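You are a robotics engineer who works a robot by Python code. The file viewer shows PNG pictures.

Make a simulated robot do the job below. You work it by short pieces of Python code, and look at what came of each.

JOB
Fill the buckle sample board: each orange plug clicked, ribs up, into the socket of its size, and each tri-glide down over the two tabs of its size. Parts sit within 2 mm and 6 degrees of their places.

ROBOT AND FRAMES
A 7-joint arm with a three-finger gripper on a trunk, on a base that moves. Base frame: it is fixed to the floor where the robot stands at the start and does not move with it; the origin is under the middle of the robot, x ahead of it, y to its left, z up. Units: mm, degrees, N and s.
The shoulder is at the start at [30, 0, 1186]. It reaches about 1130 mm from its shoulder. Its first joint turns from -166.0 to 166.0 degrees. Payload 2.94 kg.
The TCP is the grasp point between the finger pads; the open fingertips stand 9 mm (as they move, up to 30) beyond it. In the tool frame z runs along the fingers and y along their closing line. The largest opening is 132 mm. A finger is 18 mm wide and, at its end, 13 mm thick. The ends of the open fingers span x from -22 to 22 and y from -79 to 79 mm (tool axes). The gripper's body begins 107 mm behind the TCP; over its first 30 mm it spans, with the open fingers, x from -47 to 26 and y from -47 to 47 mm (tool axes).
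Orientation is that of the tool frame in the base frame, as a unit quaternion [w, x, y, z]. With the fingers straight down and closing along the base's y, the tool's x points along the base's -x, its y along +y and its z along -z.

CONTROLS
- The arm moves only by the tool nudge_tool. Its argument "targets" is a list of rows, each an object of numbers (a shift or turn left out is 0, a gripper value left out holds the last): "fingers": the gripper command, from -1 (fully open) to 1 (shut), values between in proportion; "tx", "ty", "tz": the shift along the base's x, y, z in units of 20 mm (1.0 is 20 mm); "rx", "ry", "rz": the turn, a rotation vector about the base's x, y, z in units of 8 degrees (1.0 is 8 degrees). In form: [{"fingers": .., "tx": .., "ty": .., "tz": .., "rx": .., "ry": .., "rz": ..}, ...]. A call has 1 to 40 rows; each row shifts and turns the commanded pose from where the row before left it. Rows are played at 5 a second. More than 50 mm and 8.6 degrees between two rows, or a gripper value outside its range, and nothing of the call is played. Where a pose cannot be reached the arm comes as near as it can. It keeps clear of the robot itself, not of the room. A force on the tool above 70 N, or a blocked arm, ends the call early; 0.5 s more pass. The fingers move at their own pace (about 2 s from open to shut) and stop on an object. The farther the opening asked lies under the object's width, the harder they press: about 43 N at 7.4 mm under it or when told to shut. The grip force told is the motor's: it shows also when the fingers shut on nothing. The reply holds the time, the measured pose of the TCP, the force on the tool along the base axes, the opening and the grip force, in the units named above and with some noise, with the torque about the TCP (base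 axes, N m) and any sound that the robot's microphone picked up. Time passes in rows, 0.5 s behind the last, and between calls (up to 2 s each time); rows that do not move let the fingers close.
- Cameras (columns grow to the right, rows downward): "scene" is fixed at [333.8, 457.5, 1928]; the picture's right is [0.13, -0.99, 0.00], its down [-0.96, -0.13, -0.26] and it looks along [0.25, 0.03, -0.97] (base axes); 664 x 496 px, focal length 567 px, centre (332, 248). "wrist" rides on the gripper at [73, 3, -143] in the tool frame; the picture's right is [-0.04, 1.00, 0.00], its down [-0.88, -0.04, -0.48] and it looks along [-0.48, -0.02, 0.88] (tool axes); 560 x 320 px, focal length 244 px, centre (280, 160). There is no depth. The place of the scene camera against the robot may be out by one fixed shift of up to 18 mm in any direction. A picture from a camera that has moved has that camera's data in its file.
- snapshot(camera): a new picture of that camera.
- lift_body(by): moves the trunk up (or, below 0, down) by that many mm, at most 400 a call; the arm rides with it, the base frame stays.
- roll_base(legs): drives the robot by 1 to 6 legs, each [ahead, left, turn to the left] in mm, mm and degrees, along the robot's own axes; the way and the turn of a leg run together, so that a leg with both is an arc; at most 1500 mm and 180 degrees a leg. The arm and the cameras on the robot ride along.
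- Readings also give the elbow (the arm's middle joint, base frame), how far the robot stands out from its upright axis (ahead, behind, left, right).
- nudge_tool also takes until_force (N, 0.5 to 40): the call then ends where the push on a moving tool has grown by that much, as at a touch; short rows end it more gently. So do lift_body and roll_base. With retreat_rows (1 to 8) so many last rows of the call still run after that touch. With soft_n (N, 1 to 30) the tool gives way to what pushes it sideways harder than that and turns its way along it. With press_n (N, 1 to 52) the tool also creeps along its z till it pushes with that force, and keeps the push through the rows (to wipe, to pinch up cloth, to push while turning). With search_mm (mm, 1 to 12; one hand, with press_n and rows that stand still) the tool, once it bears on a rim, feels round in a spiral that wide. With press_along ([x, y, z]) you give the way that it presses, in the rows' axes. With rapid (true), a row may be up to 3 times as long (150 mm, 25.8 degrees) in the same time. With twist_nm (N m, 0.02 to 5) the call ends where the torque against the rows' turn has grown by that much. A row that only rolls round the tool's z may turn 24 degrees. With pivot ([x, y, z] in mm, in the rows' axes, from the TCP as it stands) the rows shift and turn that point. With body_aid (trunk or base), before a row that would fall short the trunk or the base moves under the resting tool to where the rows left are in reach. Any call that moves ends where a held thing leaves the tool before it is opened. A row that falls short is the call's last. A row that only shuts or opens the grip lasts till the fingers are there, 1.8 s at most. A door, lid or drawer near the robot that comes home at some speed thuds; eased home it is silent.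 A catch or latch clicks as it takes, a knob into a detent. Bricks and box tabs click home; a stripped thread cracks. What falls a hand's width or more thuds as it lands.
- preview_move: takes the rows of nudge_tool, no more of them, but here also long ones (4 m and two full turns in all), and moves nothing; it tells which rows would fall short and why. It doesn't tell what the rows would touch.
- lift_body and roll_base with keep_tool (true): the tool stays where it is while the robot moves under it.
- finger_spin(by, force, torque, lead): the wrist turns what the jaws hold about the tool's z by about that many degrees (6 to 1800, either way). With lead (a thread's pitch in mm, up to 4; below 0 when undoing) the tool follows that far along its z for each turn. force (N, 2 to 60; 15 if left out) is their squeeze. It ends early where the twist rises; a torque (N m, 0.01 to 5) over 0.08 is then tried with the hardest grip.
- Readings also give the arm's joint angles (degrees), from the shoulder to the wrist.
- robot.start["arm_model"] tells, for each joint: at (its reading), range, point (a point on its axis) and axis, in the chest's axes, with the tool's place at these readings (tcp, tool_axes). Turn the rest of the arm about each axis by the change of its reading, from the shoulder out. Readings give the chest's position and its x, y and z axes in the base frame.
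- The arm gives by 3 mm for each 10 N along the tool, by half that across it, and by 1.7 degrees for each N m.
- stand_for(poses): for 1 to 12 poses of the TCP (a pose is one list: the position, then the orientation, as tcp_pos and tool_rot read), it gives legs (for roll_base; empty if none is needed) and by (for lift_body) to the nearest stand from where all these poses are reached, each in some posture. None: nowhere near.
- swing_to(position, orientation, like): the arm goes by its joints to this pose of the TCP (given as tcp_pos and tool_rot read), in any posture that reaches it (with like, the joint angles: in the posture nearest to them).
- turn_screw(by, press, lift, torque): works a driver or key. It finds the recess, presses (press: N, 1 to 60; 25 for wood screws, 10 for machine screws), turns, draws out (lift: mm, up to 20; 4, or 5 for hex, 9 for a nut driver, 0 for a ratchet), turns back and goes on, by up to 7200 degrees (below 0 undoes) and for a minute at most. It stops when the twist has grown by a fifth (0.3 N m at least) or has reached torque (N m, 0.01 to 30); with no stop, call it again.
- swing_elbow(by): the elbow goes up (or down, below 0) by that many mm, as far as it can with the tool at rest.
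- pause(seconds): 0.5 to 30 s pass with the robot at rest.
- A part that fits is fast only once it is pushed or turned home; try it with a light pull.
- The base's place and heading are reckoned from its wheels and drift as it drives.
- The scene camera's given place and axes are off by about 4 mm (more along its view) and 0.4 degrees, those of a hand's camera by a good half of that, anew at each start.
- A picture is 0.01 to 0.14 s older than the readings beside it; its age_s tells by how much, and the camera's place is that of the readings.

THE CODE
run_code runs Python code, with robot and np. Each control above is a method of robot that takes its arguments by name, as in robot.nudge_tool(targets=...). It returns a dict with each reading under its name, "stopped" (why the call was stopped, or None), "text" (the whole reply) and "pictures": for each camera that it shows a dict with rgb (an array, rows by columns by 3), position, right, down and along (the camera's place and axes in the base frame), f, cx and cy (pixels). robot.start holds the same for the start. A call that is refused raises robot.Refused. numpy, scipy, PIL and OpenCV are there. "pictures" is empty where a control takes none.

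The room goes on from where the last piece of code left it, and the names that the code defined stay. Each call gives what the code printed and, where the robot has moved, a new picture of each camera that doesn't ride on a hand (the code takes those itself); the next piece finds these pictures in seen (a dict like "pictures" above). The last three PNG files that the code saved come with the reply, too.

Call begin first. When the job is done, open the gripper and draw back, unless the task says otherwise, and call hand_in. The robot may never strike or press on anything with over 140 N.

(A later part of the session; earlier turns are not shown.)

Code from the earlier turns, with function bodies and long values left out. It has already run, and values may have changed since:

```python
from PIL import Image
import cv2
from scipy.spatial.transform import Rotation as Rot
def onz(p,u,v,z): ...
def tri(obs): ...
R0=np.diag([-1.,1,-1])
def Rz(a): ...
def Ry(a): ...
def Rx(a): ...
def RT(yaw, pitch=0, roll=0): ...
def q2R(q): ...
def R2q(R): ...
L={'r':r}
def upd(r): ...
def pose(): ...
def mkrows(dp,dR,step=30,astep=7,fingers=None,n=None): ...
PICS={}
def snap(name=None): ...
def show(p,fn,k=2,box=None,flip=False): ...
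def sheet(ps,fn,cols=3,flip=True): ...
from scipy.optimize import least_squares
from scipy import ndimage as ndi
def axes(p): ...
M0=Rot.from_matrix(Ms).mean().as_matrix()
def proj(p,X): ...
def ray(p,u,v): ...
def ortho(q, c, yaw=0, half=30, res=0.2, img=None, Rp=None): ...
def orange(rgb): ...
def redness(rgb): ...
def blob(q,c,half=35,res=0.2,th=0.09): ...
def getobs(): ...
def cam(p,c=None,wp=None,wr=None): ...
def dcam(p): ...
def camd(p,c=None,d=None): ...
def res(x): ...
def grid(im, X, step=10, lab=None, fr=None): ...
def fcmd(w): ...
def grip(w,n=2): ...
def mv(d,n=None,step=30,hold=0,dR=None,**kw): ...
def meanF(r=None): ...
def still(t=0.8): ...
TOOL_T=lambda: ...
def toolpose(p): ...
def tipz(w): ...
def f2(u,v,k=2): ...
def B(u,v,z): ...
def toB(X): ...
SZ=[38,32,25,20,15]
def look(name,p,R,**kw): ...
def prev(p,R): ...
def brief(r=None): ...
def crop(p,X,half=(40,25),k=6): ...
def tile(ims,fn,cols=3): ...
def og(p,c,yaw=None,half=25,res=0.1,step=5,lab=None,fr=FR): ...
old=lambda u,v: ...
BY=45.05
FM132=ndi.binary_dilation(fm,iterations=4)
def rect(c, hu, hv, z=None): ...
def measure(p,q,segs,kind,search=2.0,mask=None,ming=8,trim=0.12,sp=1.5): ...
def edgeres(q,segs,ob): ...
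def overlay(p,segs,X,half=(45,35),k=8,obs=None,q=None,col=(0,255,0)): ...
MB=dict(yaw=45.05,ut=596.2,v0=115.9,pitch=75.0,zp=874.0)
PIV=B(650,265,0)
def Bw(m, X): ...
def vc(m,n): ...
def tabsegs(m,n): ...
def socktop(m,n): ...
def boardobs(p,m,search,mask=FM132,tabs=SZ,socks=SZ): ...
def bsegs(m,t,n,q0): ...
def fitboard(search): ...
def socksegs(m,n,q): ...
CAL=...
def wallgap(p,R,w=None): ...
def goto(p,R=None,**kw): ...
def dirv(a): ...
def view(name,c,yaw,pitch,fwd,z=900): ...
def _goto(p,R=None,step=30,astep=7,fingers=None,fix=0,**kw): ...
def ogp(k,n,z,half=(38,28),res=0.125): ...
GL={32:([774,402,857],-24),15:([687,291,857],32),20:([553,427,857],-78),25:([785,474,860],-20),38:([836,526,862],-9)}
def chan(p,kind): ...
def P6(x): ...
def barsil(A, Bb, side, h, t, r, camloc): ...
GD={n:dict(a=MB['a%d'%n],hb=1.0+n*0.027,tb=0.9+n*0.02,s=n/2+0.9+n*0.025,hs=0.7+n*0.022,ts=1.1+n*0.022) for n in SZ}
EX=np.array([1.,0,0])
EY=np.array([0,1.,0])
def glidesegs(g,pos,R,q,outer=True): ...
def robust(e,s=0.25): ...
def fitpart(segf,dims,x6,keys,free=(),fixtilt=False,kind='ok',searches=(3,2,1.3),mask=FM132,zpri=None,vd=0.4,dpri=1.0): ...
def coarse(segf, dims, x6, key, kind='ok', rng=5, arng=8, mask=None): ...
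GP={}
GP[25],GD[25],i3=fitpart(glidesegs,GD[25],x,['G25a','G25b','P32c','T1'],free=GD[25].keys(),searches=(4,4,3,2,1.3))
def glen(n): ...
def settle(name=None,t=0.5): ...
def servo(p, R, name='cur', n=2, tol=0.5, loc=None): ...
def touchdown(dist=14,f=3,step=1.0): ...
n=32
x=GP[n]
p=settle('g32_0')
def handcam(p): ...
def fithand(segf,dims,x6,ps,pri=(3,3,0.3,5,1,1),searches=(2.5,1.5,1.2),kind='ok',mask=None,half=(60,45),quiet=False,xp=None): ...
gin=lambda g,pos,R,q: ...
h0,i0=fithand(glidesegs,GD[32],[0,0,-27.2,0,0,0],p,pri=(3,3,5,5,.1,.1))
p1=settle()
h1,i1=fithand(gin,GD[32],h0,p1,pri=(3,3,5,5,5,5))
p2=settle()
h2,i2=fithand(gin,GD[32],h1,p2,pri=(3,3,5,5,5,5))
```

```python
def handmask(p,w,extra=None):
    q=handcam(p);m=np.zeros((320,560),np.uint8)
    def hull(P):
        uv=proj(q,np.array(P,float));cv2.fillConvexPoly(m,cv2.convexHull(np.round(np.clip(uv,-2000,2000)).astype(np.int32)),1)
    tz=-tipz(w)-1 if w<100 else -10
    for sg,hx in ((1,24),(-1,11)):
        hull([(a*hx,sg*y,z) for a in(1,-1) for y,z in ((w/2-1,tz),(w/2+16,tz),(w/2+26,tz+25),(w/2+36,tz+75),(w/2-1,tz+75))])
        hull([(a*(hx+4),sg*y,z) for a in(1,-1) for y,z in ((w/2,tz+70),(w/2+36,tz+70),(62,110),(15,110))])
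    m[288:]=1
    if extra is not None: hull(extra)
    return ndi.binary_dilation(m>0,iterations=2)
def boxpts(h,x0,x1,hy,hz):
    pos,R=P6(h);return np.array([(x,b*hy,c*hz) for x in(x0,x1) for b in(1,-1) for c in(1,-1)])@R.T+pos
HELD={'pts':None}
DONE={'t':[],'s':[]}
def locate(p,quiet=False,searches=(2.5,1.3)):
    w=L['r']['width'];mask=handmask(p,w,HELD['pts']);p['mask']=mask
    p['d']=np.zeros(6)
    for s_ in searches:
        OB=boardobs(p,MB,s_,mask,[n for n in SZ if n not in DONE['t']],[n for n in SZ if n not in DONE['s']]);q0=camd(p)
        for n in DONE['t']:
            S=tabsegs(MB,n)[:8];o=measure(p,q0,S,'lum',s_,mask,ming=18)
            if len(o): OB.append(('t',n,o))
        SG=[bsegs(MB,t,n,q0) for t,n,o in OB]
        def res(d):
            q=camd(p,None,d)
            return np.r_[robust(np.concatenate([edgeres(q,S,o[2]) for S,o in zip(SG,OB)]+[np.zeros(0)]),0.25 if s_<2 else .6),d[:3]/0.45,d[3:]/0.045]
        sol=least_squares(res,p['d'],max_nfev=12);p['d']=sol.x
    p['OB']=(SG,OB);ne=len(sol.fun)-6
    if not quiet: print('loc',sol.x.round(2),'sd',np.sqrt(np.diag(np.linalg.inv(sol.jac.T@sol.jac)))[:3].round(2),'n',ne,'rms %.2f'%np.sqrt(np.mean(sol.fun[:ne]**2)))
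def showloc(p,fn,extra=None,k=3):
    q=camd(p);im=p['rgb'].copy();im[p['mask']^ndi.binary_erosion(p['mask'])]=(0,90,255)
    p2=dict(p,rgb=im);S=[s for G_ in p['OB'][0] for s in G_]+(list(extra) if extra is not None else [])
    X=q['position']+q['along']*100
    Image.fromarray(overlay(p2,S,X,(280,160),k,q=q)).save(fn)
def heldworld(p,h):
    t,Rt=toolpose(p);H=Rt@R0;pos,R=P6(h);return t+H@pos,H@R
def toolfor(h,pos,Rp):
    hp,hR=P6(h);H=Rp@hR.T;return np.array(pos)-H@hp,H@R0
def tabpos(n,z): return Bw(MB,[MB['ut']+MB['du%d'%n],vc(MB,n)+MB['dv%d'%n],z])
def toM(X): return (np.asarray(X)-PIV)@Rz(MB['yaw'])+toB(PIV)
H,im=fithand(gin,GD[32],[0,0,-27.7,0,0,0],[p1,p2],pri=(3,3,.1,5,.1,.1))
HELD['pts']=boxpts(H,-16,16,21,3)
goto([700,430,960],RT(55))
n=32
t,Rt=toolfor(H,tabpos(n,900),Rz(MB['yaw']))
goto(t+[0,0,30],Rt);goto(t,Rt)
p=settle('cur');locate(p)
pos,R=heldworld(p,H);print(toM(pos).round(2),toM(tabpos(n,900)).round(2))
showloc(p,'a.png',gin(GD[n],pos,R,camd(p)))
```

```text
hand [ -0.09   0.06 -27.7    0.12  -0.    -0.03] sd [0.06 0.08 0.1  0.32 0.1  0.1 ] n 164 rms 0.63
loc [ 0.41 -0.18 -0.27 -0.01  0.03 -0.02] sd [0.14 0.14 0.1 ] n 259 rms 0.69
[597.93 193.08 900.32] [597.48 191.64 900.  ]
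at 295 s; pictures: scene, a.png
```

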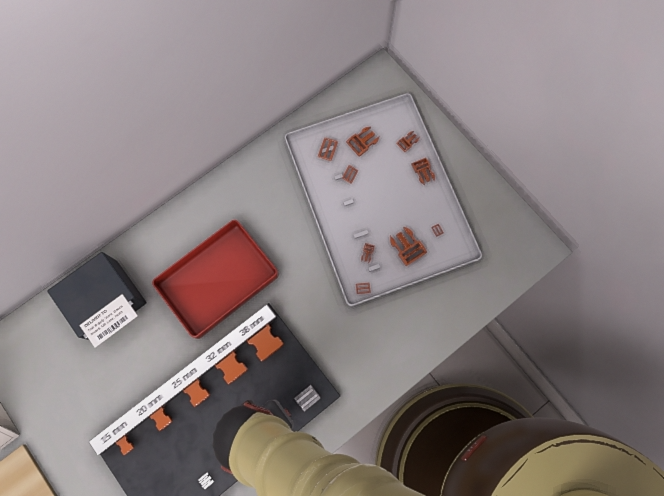

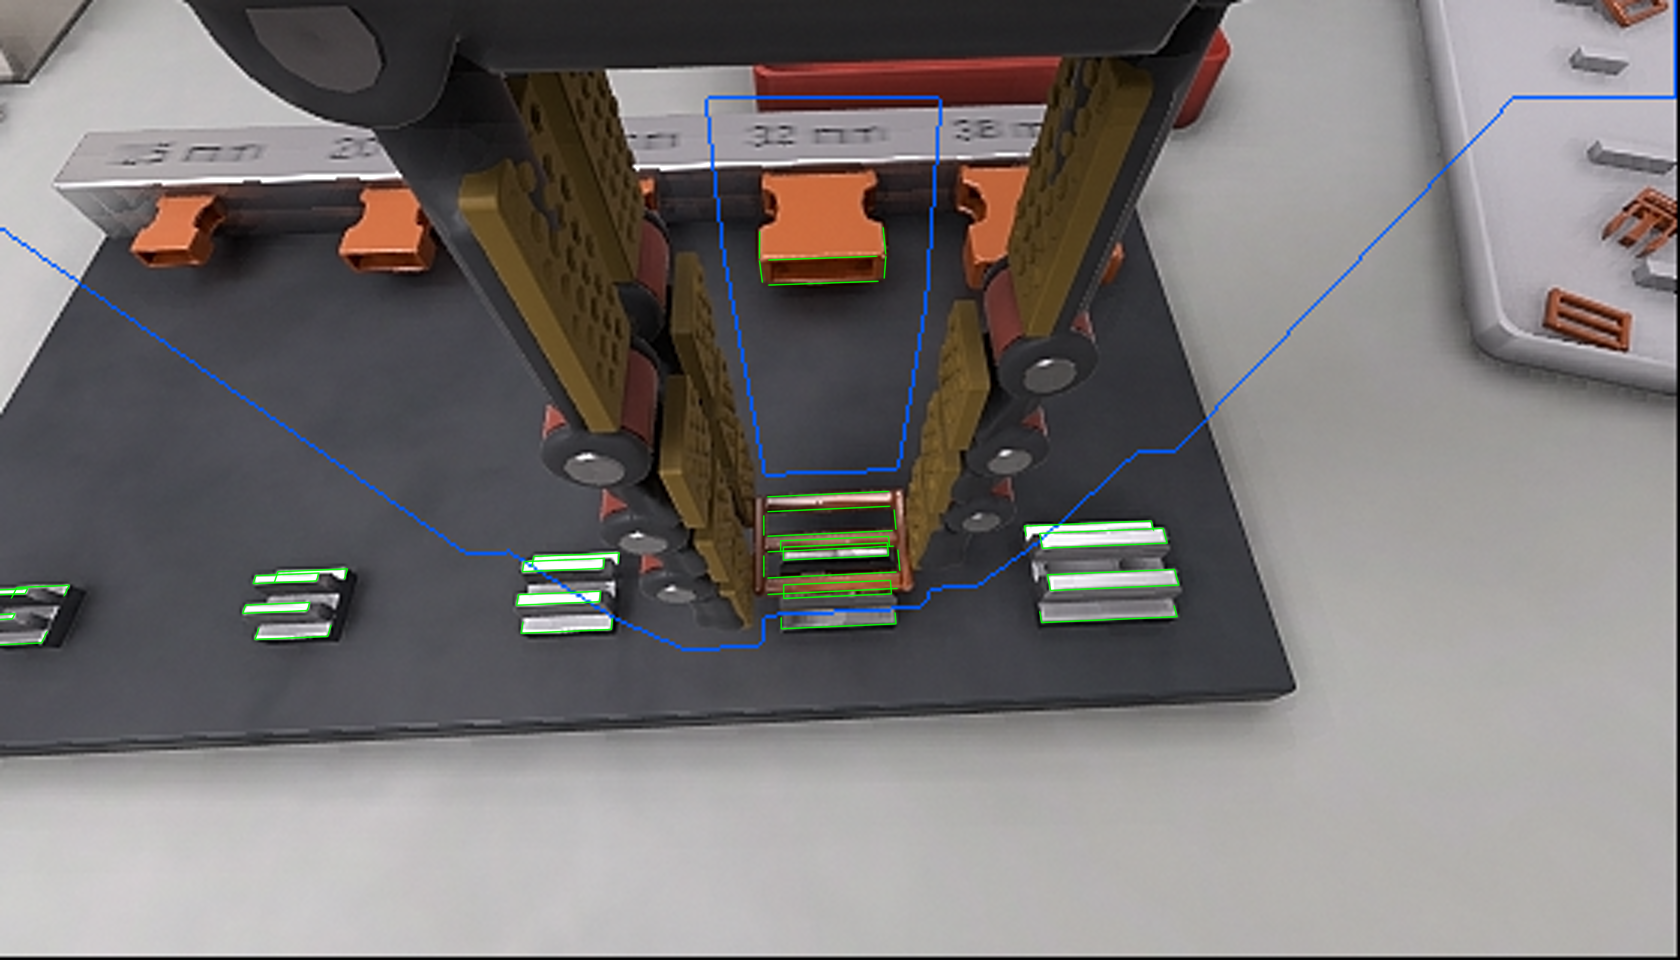

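```python
def handmask(p,w,extra=None):
    q=handcam(p);m=np.zeros((320,560),np.uint8)
    def hull(P):
        uv=proj(q,np.array(P,float));cv2.fillConvexPoly(m,cv2.convexHull(np.round(np.clip(uv,-2000,2000)).astype(np.int32)),1)
    if w>120: m[FM132]=1
    else:
        tz=-tipz(w)-1
        for sg,hx in ((1,23),(-1,10)):
            hull([(a*hx,sg*y,z) for a in(1,-1) for y,z in ((w/2,tz),(w/2+15,tz),(w/2+22,tz+25),(w/2+27,tz+70),(w/2,tz+70))])
            hull([(a*(hx+1),sg*y,z) for a in(1,-1) for y,z in ((w/2,tz+60),(w/2+27,tz+65),(47,105),(22,105))])
    m[292:]=1
    if extra is not None: hull(extra)
    return ndi.binary_dilation(m>0,iterations=2)
def align(H,pos,Rp,n=4,tol=0.3,ztol=0.6,atol=0.35):
    for i in range(n+1):
        p=settle('cur');locate(p,quiet=True)
        x,R=heldworld(p,H);e=np.array(pos)-x;rv=Rot.from_matrix(Rp@R.T).as_rotvec(degrees=True)
        eb=e@Rz(MB['yaw']);print(' err',eb.round(2),'ang',(rv@Rz(MB['yaw'])).round(2),'d',p['d'][:3].round(2),'F',meanF())
        if i==n or (np.abs(eb[:2]).max()<tol and abs(e[2])<ztol and np.linalg.norm(rv)<atol*1.5): break
        t,Rt=toolpose(p);t2,Rt2=toolfor(H,pos,Rp)
        dR=Rt2@Rt.T if np.linalg.norm(rv)>atol else np.eye(3)
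        mv(t2-t if np.linalg.norm(rv)>atol else e,dR=dR,n=max(2,int(np.linalg.norm(e)/6)+1))
    return p
def glideview(p,n,H):
    pos,R=heldworld(p,H);q=camd(p)
    return [overlay(p,list(gin(GD[n],pos,R,q))+list(tabsegs(MB,n)[:8]),pos,(55,40),7),overlay(p,[],pos,(55,40),7)]
p=align(H,tabpos(32,885.5),Rz(MB['yaw']))
fithand(gin,GD[32],H,p,pri=(3,3,.1,5,.1,.1))
tile(glideview(p,32,H),'a.png',2)
```

```text
err [ -0.33  -1.37 -14.92] ang [-0.03 -0.07 -0.28] d [ 0.44 -0.17 -0.29] F [-0.23 -0.28  0.28]
 err [-0.15 -0.58  0.18] ang [-0.02 -0.11 -0.26] d [0.03 0.54 0.03] F [-0.08  0.02 -0.25]
 err [0.51 0.49 0.8 ] ang [ 0.01 -0.17 -0.26] d [ 0.63 -0.06 -0.38] F [ 0.15 -0.12 -0.24]
 err [-0.38 -0.34 -0.16] ang [ 0.   -0.15 -0.25] d [-0.14 -0.03  0.01] F [ 0.29  0.22 -0.08]
 err [-0.07  0.23 -0.24] ang [ 0.02 -0.08 -0.25] d [-0.05  1.03 -0.44] F [-0.01  0.27  0.24]
hand [ -0.19   0.03 -27.71   0.28  -0.    -0.06] sd [0.06 0.09 0.1  0.33 0.1  0.1 ] n 84 rms 0.83
at 300 s; pictures: scene, a.png
```

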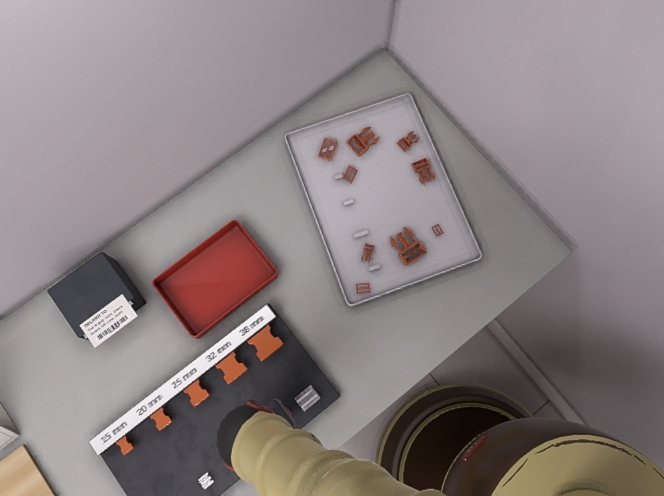

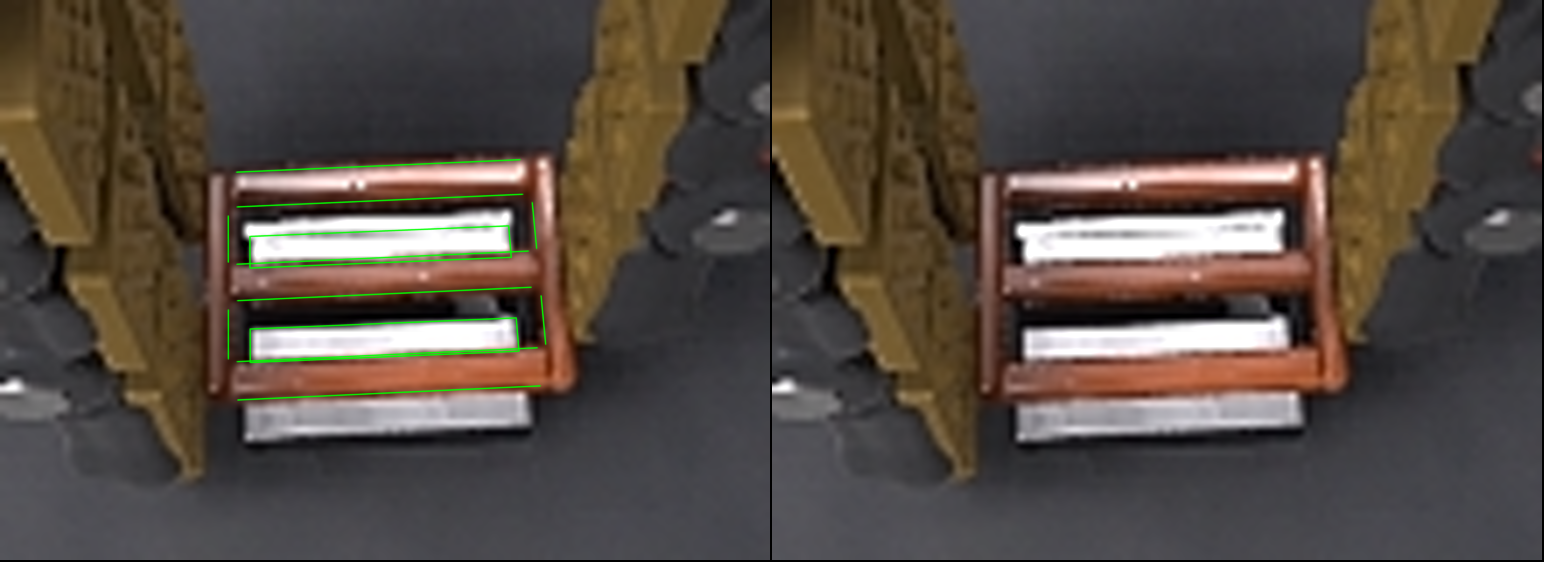

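```python
print(touchdown(15,3.5));p=settle('cur');brief();locate(p)
h,_=fithand(gin,GD[32],H,p,pri=(3,3,.1,5,.1,.1))
pos,R=heldworld(p,H);print(toM(pos).round(2),toM(tabpos(32,873.7)).round(2))
tile(glideview(p,32,H),'a.png',2)
```

```text
True
t 303.8 p [286.3, 558.5, 902.0] B [597.5 192.  902. ] ypr [45.  -0.1  0.1] F [-0.3, -0.5, 0.2] T [0.0, -0.02, 0.01] w 38.7 g 28.8 ['mean force: [-0.43, 0.06, 0.09]']
loc [ 0.34 -0.15  0.44  0.01 -0.02  0.03] sd [0.14 0.13 0.09] n 246 rms 0.57
hand [  0.39  -0.09 -27.65   0.03  -0.    -0.09] sd [0.08 0.12 0.1  0.49 0.1  0.1 ] n 61 rms 1.04
[597.75 191.58 875.14] [597.48 191.64 873.7 ]
at 304 s; pictures: scene, a.png
```

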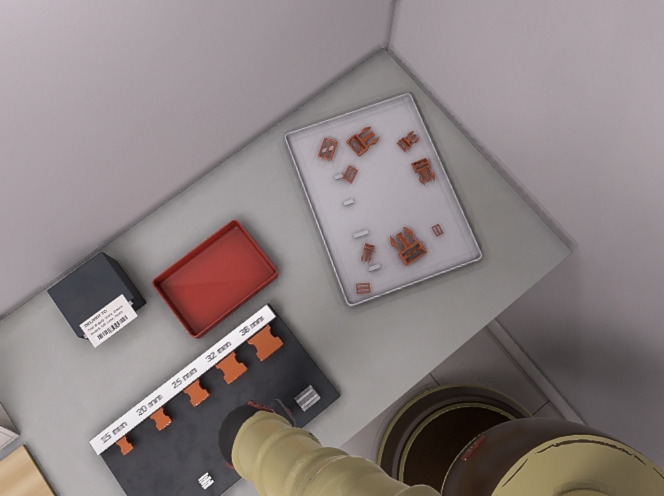

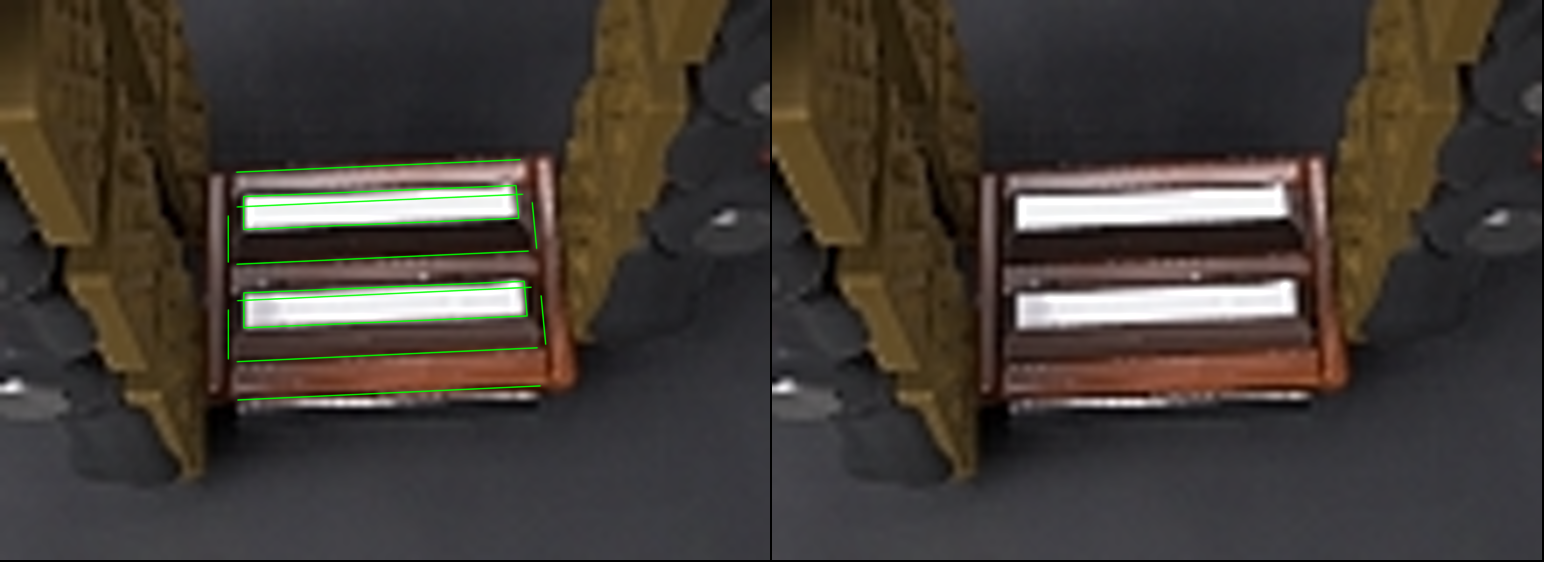

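```python
mv([0,0,-1.5],n=2);p=settle('cur',0.8);locate(p);print(meanF(),toM(heldworld(p,H)[0]).round(2))
mv([0,0,0.9])
grip(glen(32)+10);HELD['pts']=None;DONE['t'].append(32)
mv([0,0,25],n=4)
look('chk',B(640,vc(MB,32),925),RT(BY));p=PICS['chk'];locate(p)
tile([overlay(p,glidesegs(GD[32],tabpos(32,874),Rz(MB['yaw']),camd(p)),tabpos(32,874),(55,40),7),overlay(p,[],tabpos(32,874),(55,40),7)],'a.png',2)
```

```text
loc [ 0.38 -0.2   0.51 -0.   -0.01  0.03] sd [0.13 0.13 0.09] n 248 rms 0.59
[ 0.2  -1.38  4.5 ] [597.69 191.44 874.89]
loc [ 0.88  0.07 -0.25  0.04  0.03  0.02] sd [0.13 0.11 0.08] n 375 rms 0.53
at 310 s; pictures: scene, a.png
```

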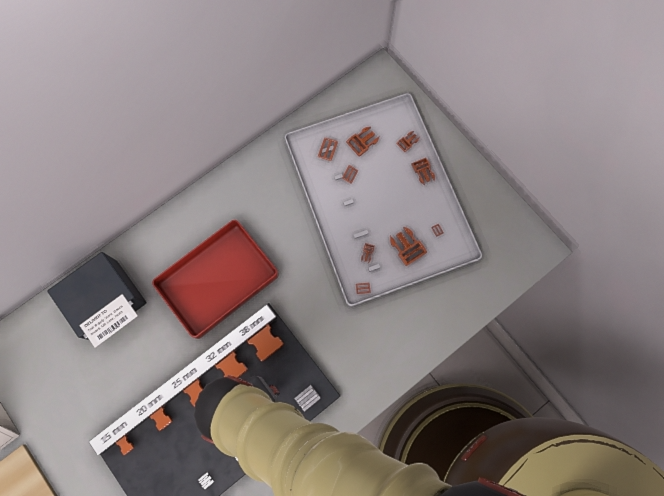

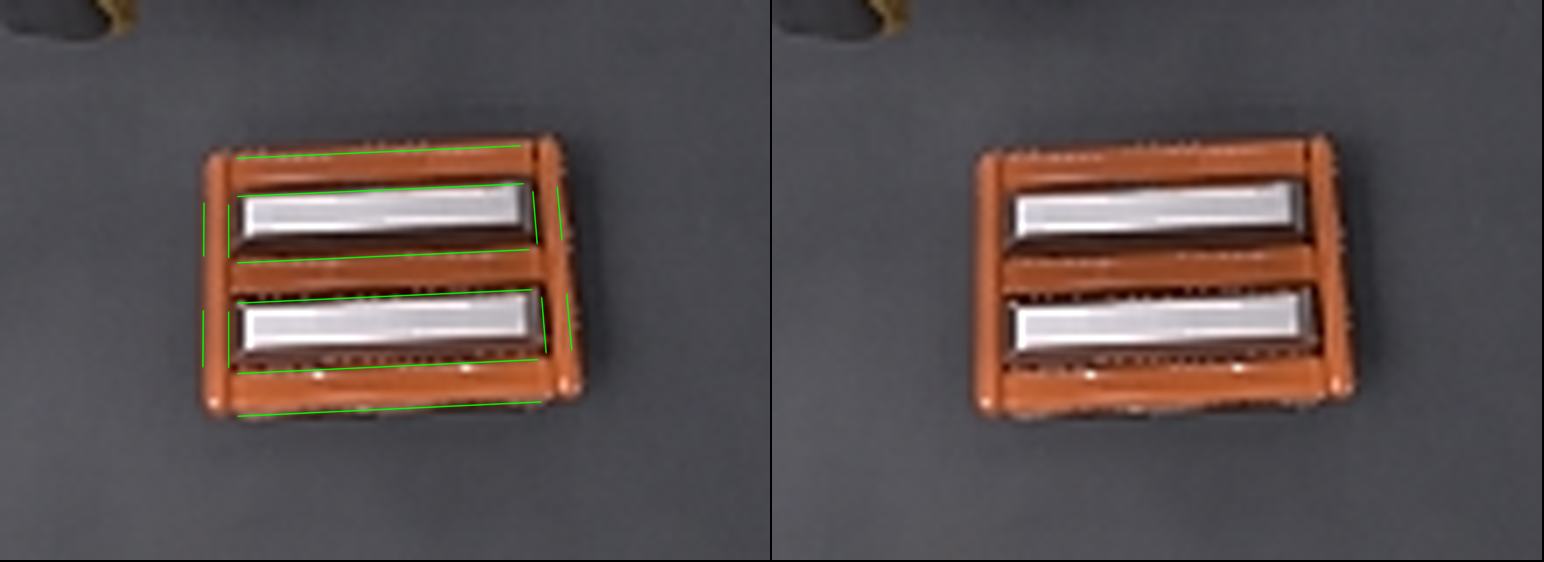

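```python
def travel(p,R,z=945):
    p0,Ra=pose()
    if p0[2]<z-5: mv([0,0,z-p0[2]],step=20)
    goto([p[0],p[1],max(z,p[2])],R,step=35)
    if p[2]<z-1: goto(p,R,step=20)
def around_glide(n,x,extra=14):
    grip(glen(n)+extra)
    travel([x[0],x[1],905],RT(x[3]))
    p=servo([x[0],x[1],896],RT(x[3]),n=1,tol=0.8)
    ok=touchdown(16);p=settle('cur');brief()
    t,_=toolpose(p);print('touch',ok,t.round(2))
    h,im=fithand(glidesegs,GD[n],coarse_hand(glidesegs,GD[n],[0,0,x[2]-t[2],0,0,0],p),p,pri=(3,3,.3,5,.1,.1))
    return h,im
def coarse_hand(segf,dims,h,p,rng=3,arng=4):
    t,Rt=toolpose(p);pos,R=heldworld(p,h);yaw=np.degrees(np.arctan2(R[1,0],R[0,0]))
    x=coarse(segf,dims,np.r_[pos,yaw,h[4],h[5]],p,rng=rng,arng=arng)
    Hh=Rt@R0;return np.r_[Hh.T@(x[:3]-t),h[3]+x[3]-yaw,h[4],h[5]]
h0,im=around_glide(38,GP[38]);tile([im],'a.png',1)
```

```text
t 325.3 p [831.4, 524.1, 884.2] B [ 958.3 -218.1  884.2] ypr [78.4  0.2 -0.1] F [0.4, 0.5, 0.0] T [-0.01, -0.01, 0.0] w 59.1 g 0.5 ['mean force: [0.09, -0.23, 0.72]']
touch True [831.46 524.29 883.25]
hand [  1.35   0.12 -20.34   0.21  -0.    -0.02] sd [0.1  0.04 0.2  0.22 0.1  0.1 ] n 100 rms 0.48
at 325 s; pictures: scene, a.png
```

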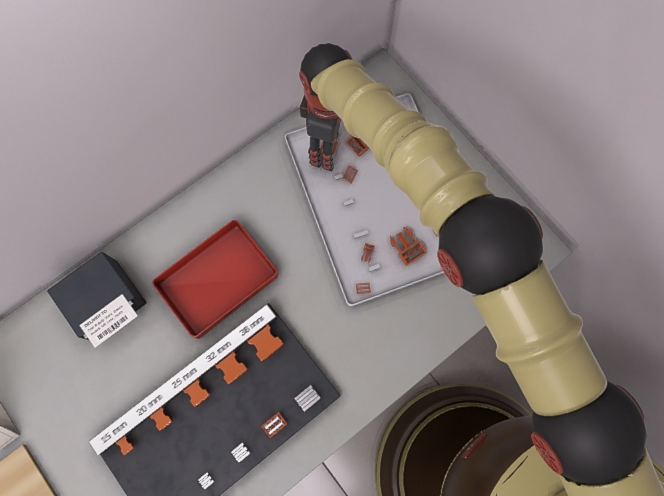

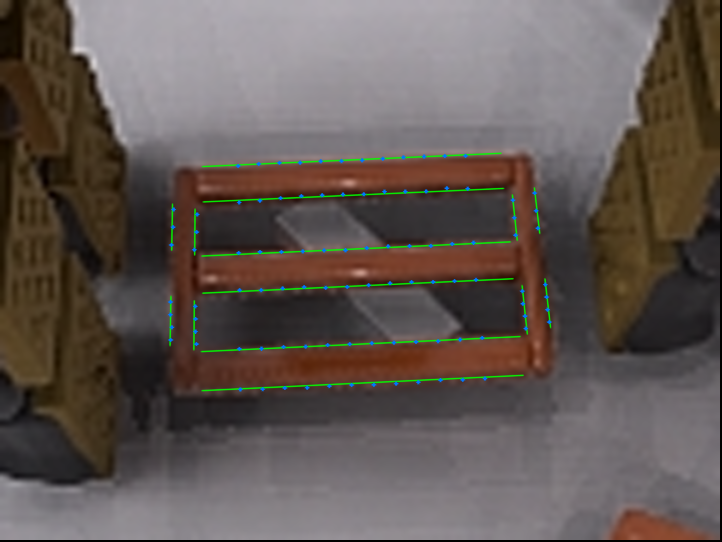

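```python
def close_glide(n,h0,dz=0.4,dx=0.,zsd=0.3):
    t,Rt=pose();Hh=Rt@R0
    mv(Hh@[dx,0,0]+[0,0,dz],n=2)
    h=np.array(h0)-[dx,0,dz,0,0,0]
    pa=[settle(),snap()]
    h,i0=fithand(glidesegs,GD[n],h,pa,pri=(3,3,zsd,5,.1,.1))
    grip(glen(n)-7,3);brief();p1=settle()
    mv([0,0,25],n=5);p2=settle();brief()
    h[1]=0;h[3]=0
    H,im=fithand(gin,GD[n],h,[p1,p2],pri=(3,3,.05,5,.1,.1))
    HELD['pts']=boxpts(H,-GD[n]['a']-4,GD[n]['a']+4,glen(n)/2+1,3)
    return H,[i0,im]
def over_tabs(n,H):
    t,Rt=toolfor(H,tabpos(n,895),Rz(MB['yaw']))
    travel(t,Rt,z=955)
    p=align(H,tabpos(n,885.5),Rz(MB['yaw']),tol=0.35)
    fithand(gin,GD[n],H,p,pri=(3,3,.05,5,.1,.1))
    return p
H,ims=close_glide(38,h0,5.5,1.3,0.5)
p=over_tabs(38,H)
tile(ims+glideview(p,38,H),'a.png',2)
```

```text
hand [  0.34   0.2  -25.88   0.32  -0.    -0.05] sd [0.11 0.04 0.24 0.22 0.1  0.1 ] n 200 rms 0.40
t 328.4 p [831.2, 524.7, 888.6] B [ 958.6 -217.6  888.6] ypr [78.3 -0.1 -0.2] F [0.3, -0.3, 0.0] T [0.01, 0.02, -0.02] w 44.5 g 31.9 ['mean force: [0.02, -0.33, -0.17]']
t 331.0 p [831.0, 525.6, 913.5] B [ 959.1 -216.8  913.5] ypr [78.3 -0.1 -0.2] F [-0.2, -0.3, 0.0] T [0.03, -0.02, 0.02] w 44.5 g 32.4 ['mean force: [0.14, 0.06, 0.28]']
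hand [ -0.32  -0.01 -25.88  -0.02   0.    -0.07] sd [0.05 0.06 0.05 0.26 0.1  0.1 ] n 165 rms 0.51
 err [-1.24  0.37 -9.29] ang [-0.07 -0.04  0.04] d [-0.04 -0.6   0.71] F [-0.03  0.02 -0.04]
 err [ 0.53  0.23 -0.2 ] ang [-0.1  -0.09  0.  ] d [-0.48  0.23  0.72] F [ 0.06 -0.25 -0.27]
 err [ 0.54  0.24 -0.21] ang [-0.11 -0.09  0.  ] d [-0.47  0.2   0.73] F [-0.32 -0.01 -0.01]
 err [-0.08 -0.38  0.06] ang [-0.06 -0.1   0.02] d [-0.39  0.12  0.24] F [-0.28  0.16 -0.25]
 err [-0.04 -0.34  0.04] ang [-0.06 -0.1   0.02] d [-0.38  0.06  0.33] F [0.03 0.11 0.09]
hand [ -0.33   0.05 -25.88   0.06   0.01  -0.11] sd [0.05 0.08 0.05 0.26 0.1  0.1 ] n 83 rms 0.59
at 343 s; pictures: scene, a.png
```

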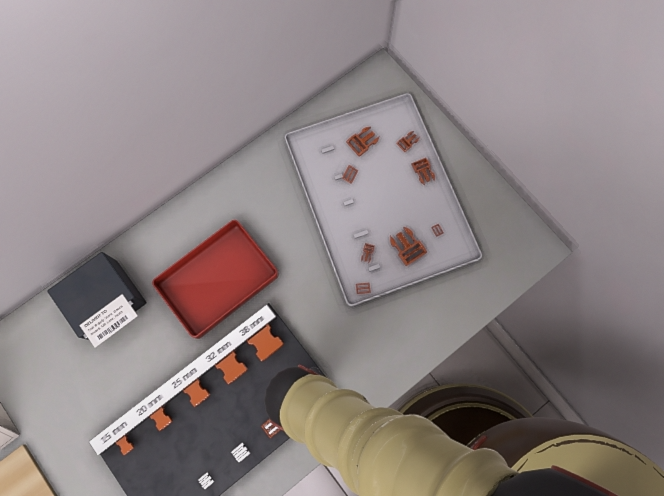

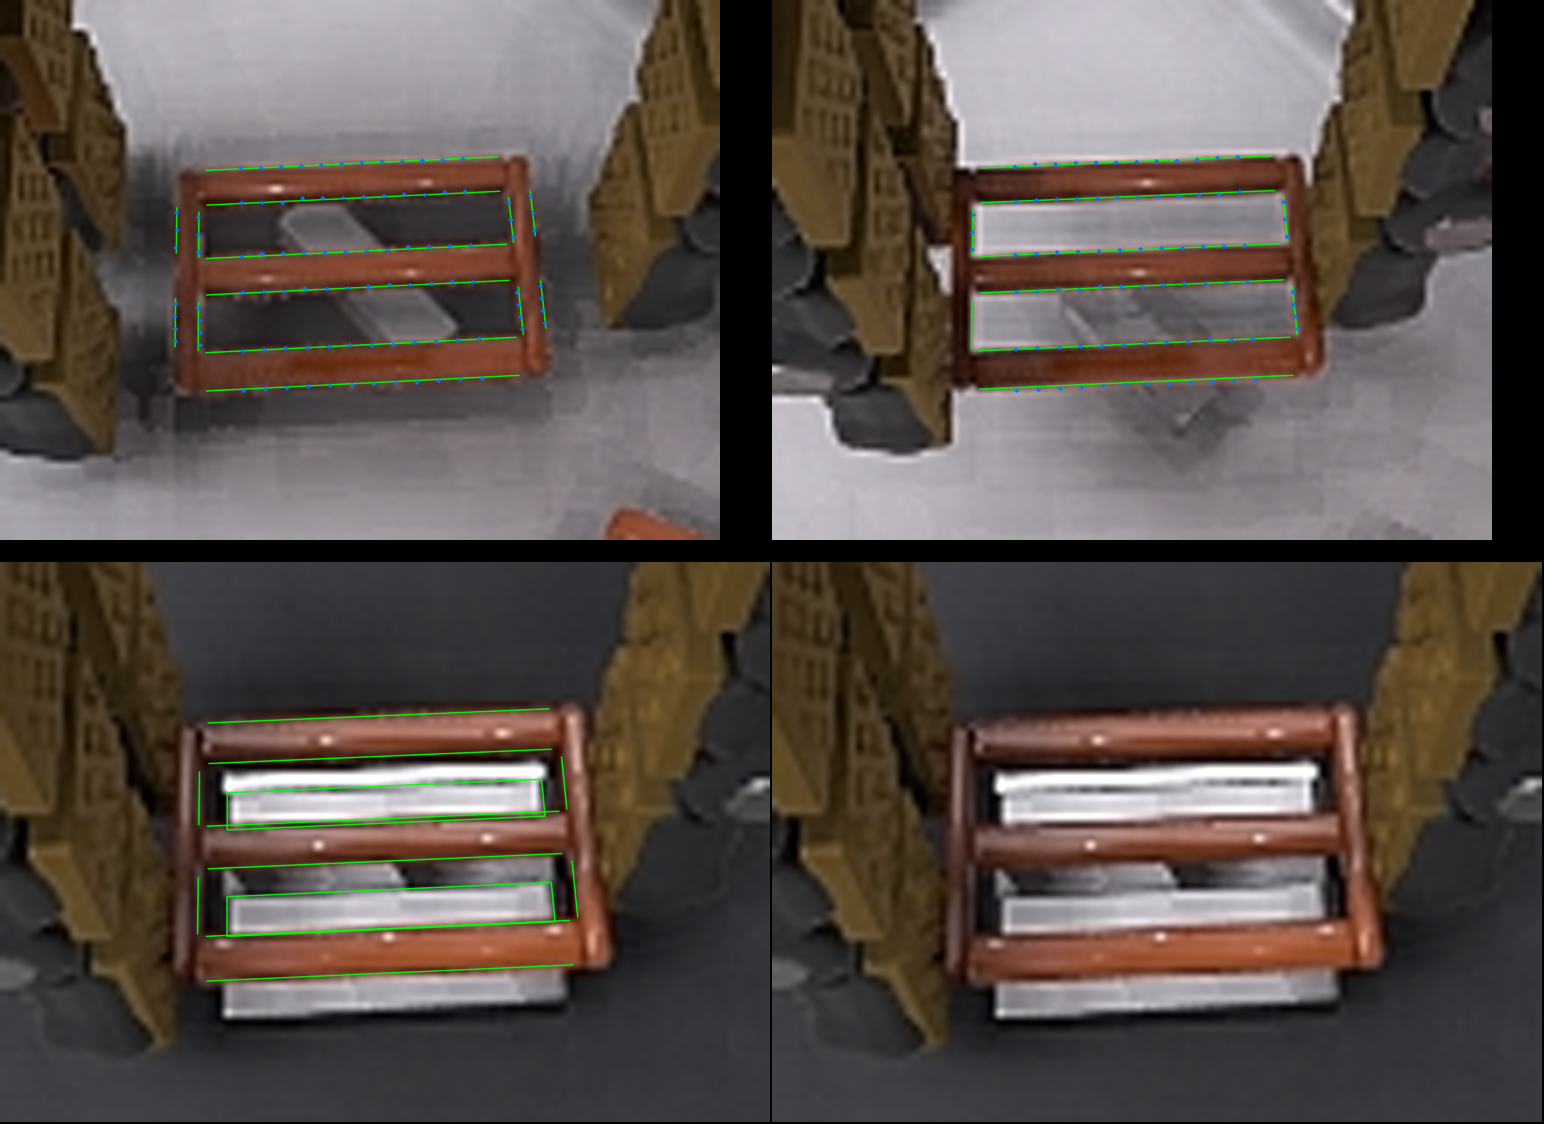

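```python
def seat_glide(n,H):
    ok=touchdown(15,3.5);p=settle('cur');locate(p,quiet=True)
    x=toM(heldworld(p,H)[0]);print('touch',ok,(x-toM(tabpos(n,874.3))).round(2),meanF())
    ims=glideview(p,n,H)
    if x[2]>876.3: tile(ims,'a.png',2);print('NOT SEATED');return False
    mv([0,0,-1.2],n=2);p=settle('cur',0.8);locate(p,quiet=True);print(meanF(),(toM(heldworld(p,H)[0])-toM(tabpos(n,874.3))).round(2))
    mv([0,0,0.9])
    grip(glen(n)+10);HELD['pts']=None;DONE['t'].append(n)
    mv([0,0,25],n=4)
    p=look('chk',B(640,vc(MB,n),925),RT(BY));locate(p,quiet=True)
    tile(ims+[overlay(p,glidesegs(GD[n],tabpos(n,874.3),Rz(MB['yaw']),camd(p)),tabpos(n,874),(55,40),7),overlay(p,[],tabpos(n,874),(55,40),7)],'a.png',2)
    return True
seat_glide(38,H)
```

```text
touch True [ 0.41  0.29 -0.25] [ 0.02  0.21 -0.15]
[ 1.34 -0.63  4.2 ] [ 0.11  0.42 -0.67]
at 353 s; pictures: scene, a.png
```

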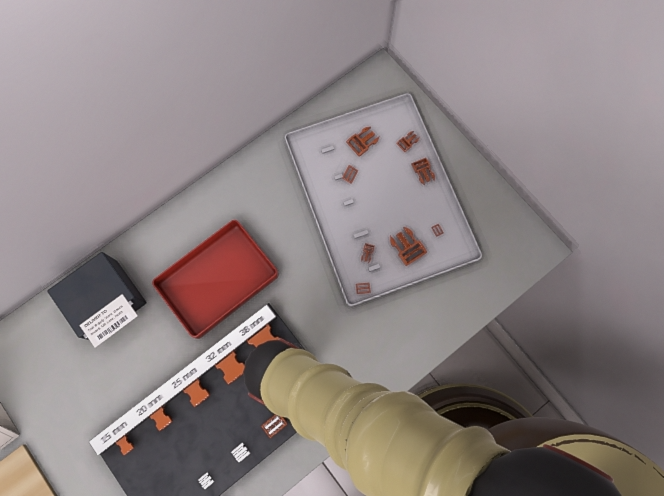

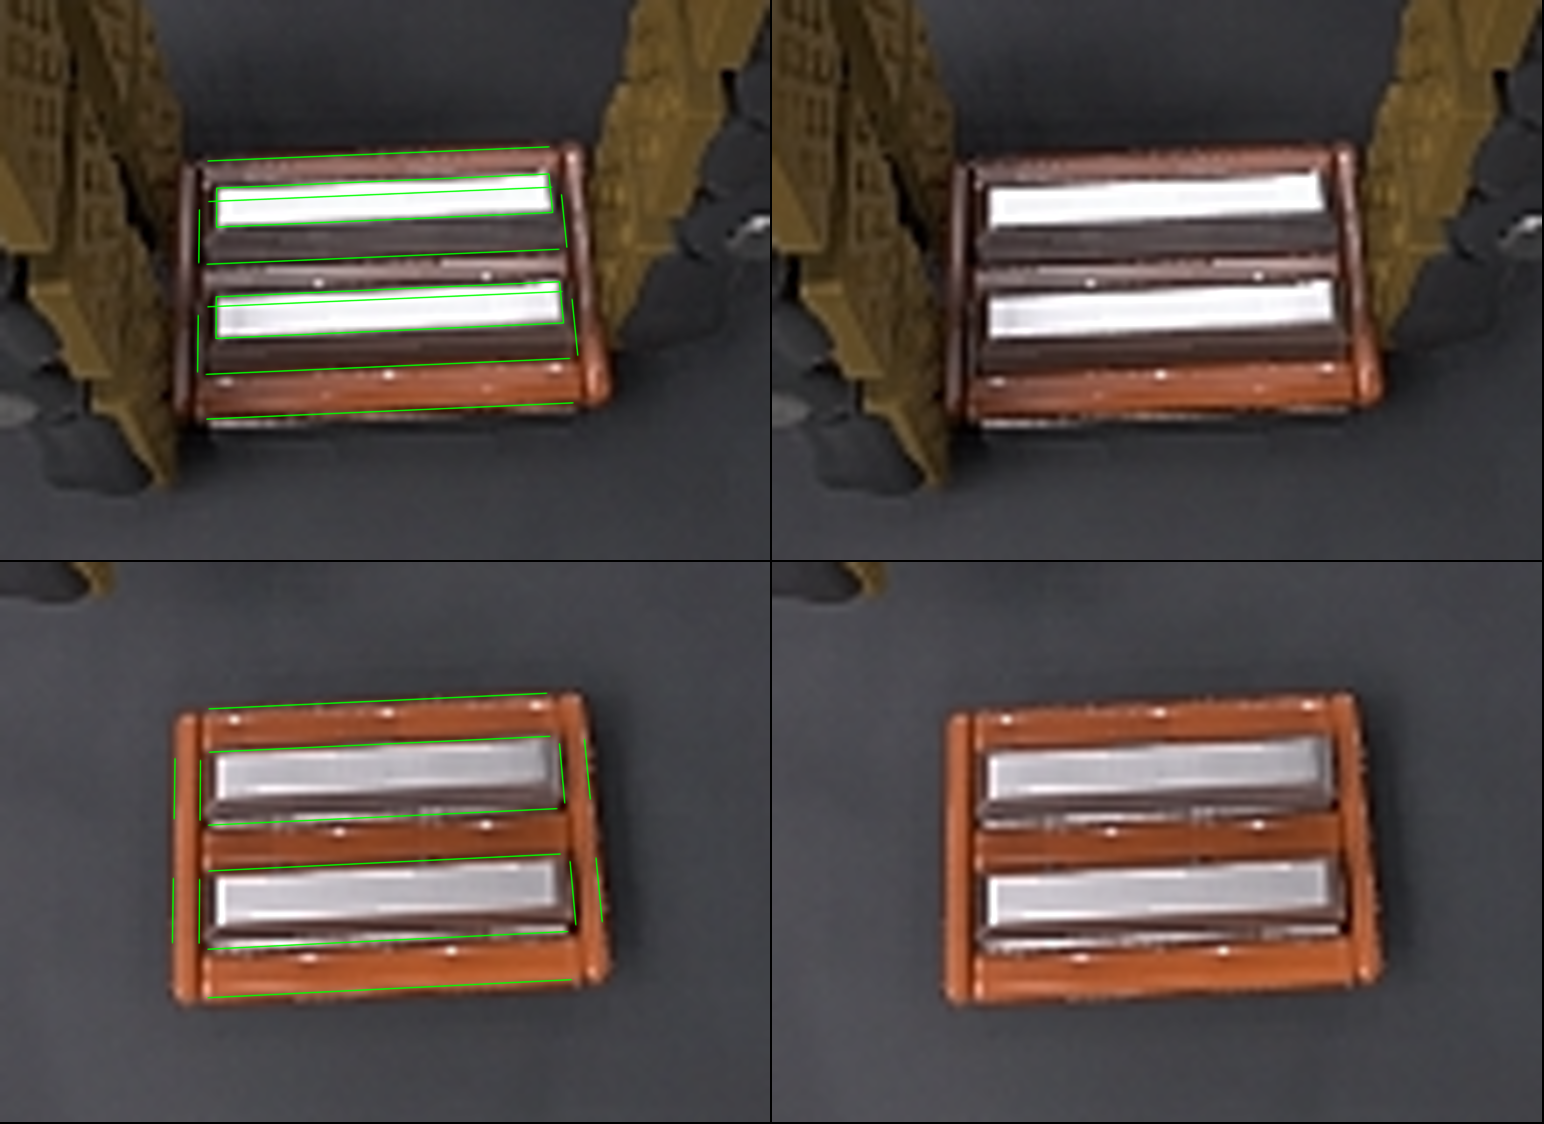

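```python
travel([590,435,935],RT(12));grip(132)
view('G20c',GL[20][0],12,0,50,903)
view('G20d',GL[20][0],12,0,-15,903)
view('G20e',GL[20][0],100,0,50,903)
view('G20f',GL[20][0],100,0,-15,903)
for n in (20,15): GD[n]=dict(a=MB['a%d'%n]+.05,hb=0.88+n*0.0375,tb=0.9,s=n/2+2.05,hs=1.3,ts=1.5)
x=coarse(glidesegs,GD[20],[553,427,856.7,12,0,0],'G20c')
GP[20],GD[20],i1=fitpart(glidesegs,GD[20],x,['G20c','G20d','G20e','G20f'],free=GD[20].keys(),searches=(3,2,1.3),dpri=0.3)
tile(i1,'a.png',4)
c=np.r_[GP[20][:2],0]
tile([og(PICS[k],c+[0,0,z],12,(50,55),0.2,10,'%s z%g'%(k,z),(c,GP[20][3])) for z in (855,870) for k in ('G20c','G20d','G20e')],'b.png',3)
```

```text
pose [554.55 424.9  857.88  12.11  -0.93  -0.23] {'a': 8.36, 'hb': 1.51, 'tb': 1.23, 's': 12.01, 'hs': 1.33, 'ts': 1.23} n 322 rms 0.27
at 367 s; pictures: scene, a.png, b.png
```

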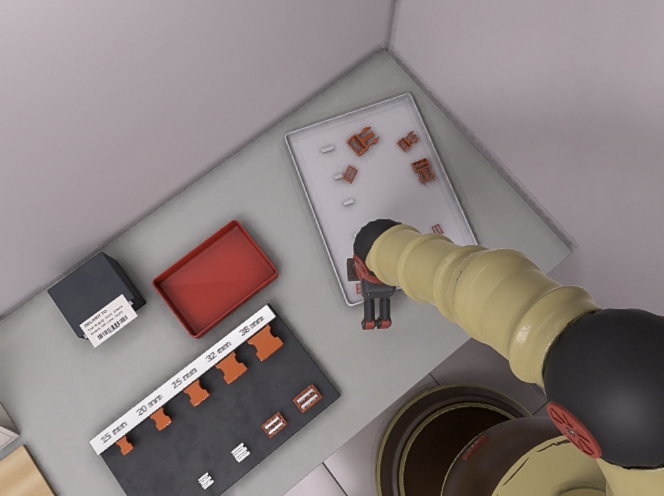

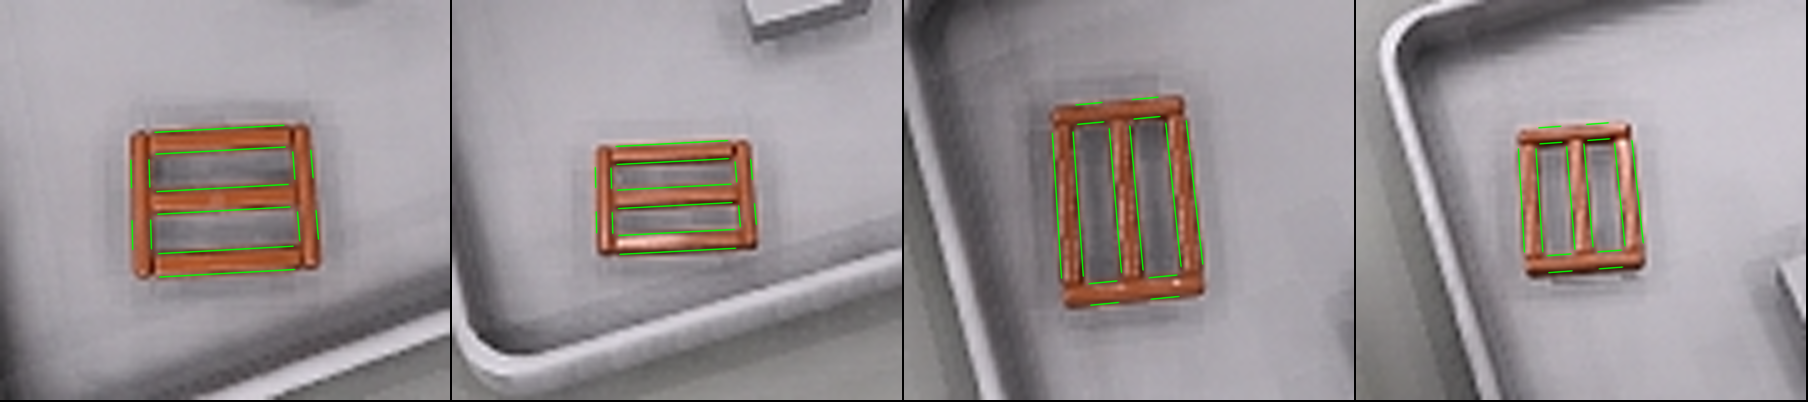

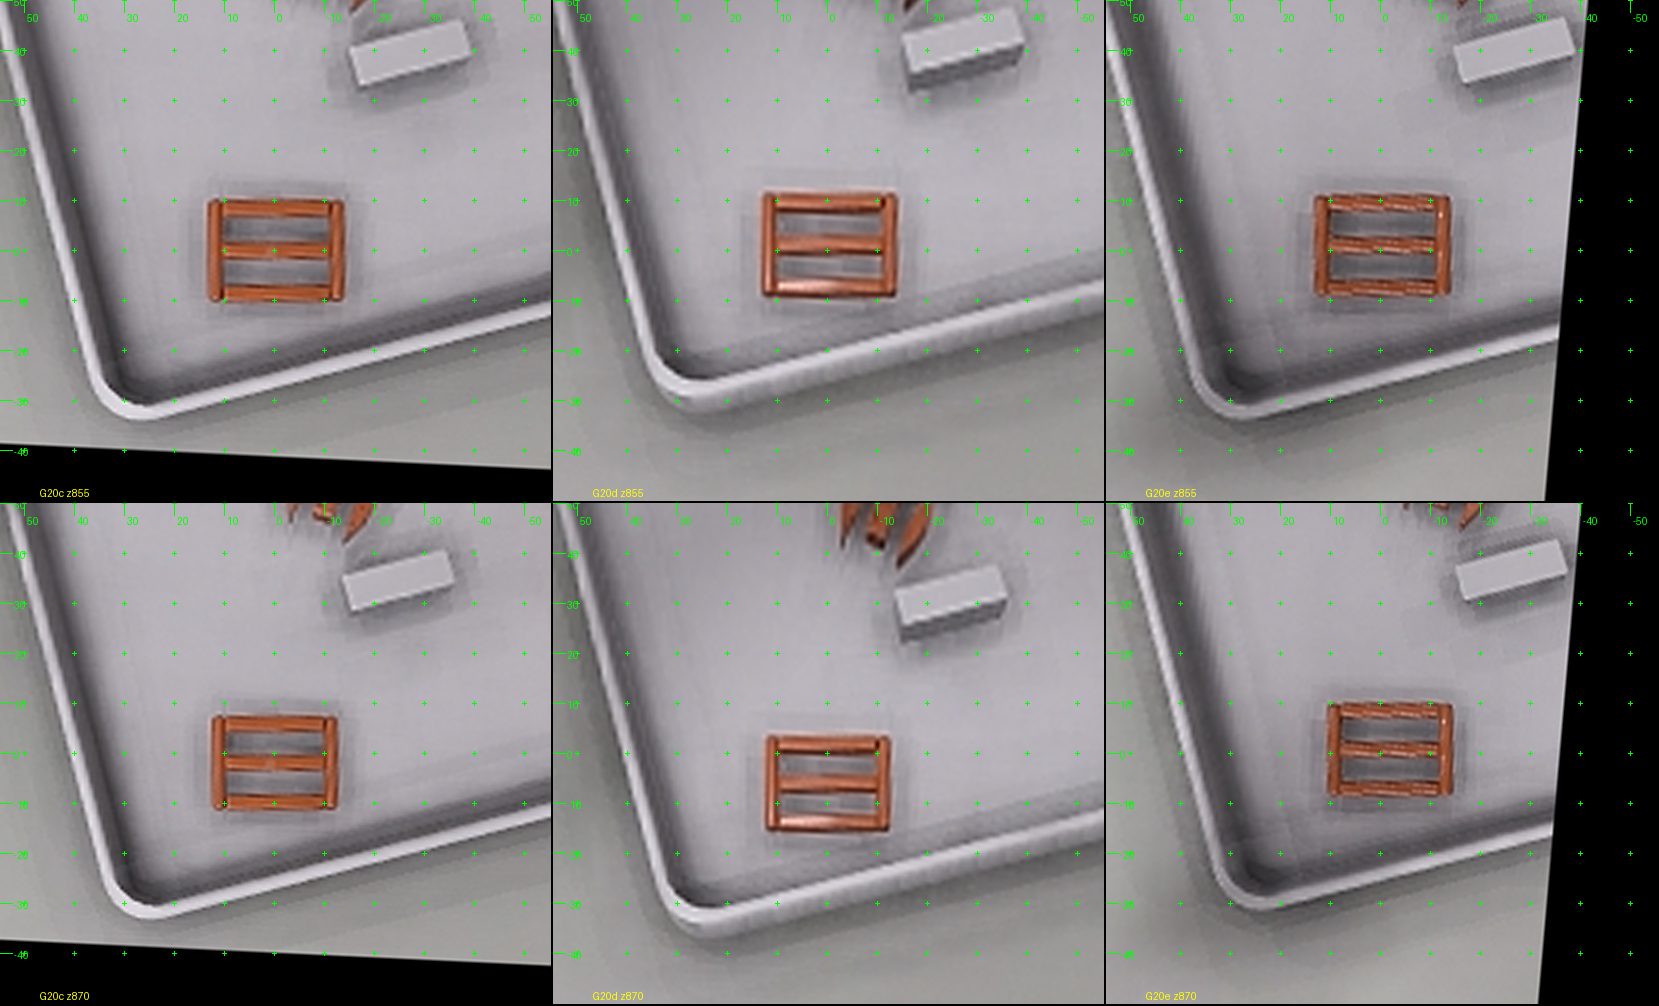

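```python
def around_glide(n,x,extra=14,off=(0,0),hz=-27.6):
    grip(glen(n)+extra)
    c=np.r_[x[:2],0]+Rz(x[3])@[off[0],off[1],0]
    travel([c[0],c[1],910],RT(x[3]))
    p=servo([c[0],c[1],902],RT(x[3]),n=2,tol=0.6)
    t,_=toolpose(p)
    h,im=fithand(glidesegs,GD[n],coarse_hand(glidesegs,GD[n],[-off[0],-off[1],857-t[2],0,0,0],p),p,pri=(3,3,.3,5,.1,.1))
    e=Rz(x[3])@[h[0]+off[0],h[1]+off[1],0]
    if np.linalg.norm(e)>0.7: mv(e,n=2)
    ok=touchdown(22);p=settle('cur');brief()
    t,_=toolpose(p);print('touch',ok,t.round(2))
    h,im=fithand(glidesegs,GD[n],coarse_hand(glidesegs,GD[n],[-off[0],-off[1],hz,0,0,0],p),p,pri=(3,3,.3,5,.1,.1),half=(90,65))
    return h,im
h0,im=around_glide(20,GP[20],7,(3,-1.7),-27.9);tile([im],'a.png',1)
```

```text
hand [ -3.56   1.99 -44.71   0.6   -0.     0.  ] sd [0.11 0.06 0.28 0.47 0.1  0.1 ] n 82 rms 0.37
t 382.0 p [558.7, 422.7, 883.1] B [693.9 -96.8 883.1] ypr [11.7  0.1  0.2] F [-1.1, 0.3, 0.8] T [-0.01, 0.01, -0.02] w 34.2 g 0.0 ['mean force: [-0.54, 0.41, 0.28]']
touch True [558.61 423.2  883.52]
hand [ -3.09   1.92 -27.67   0.76  -0.    -0.01] sd [0.12 0.05 0.27 0.44 0.1  0.1 ] n 86 rms 0.46
at 382 s; pictures: scene, a.png
```

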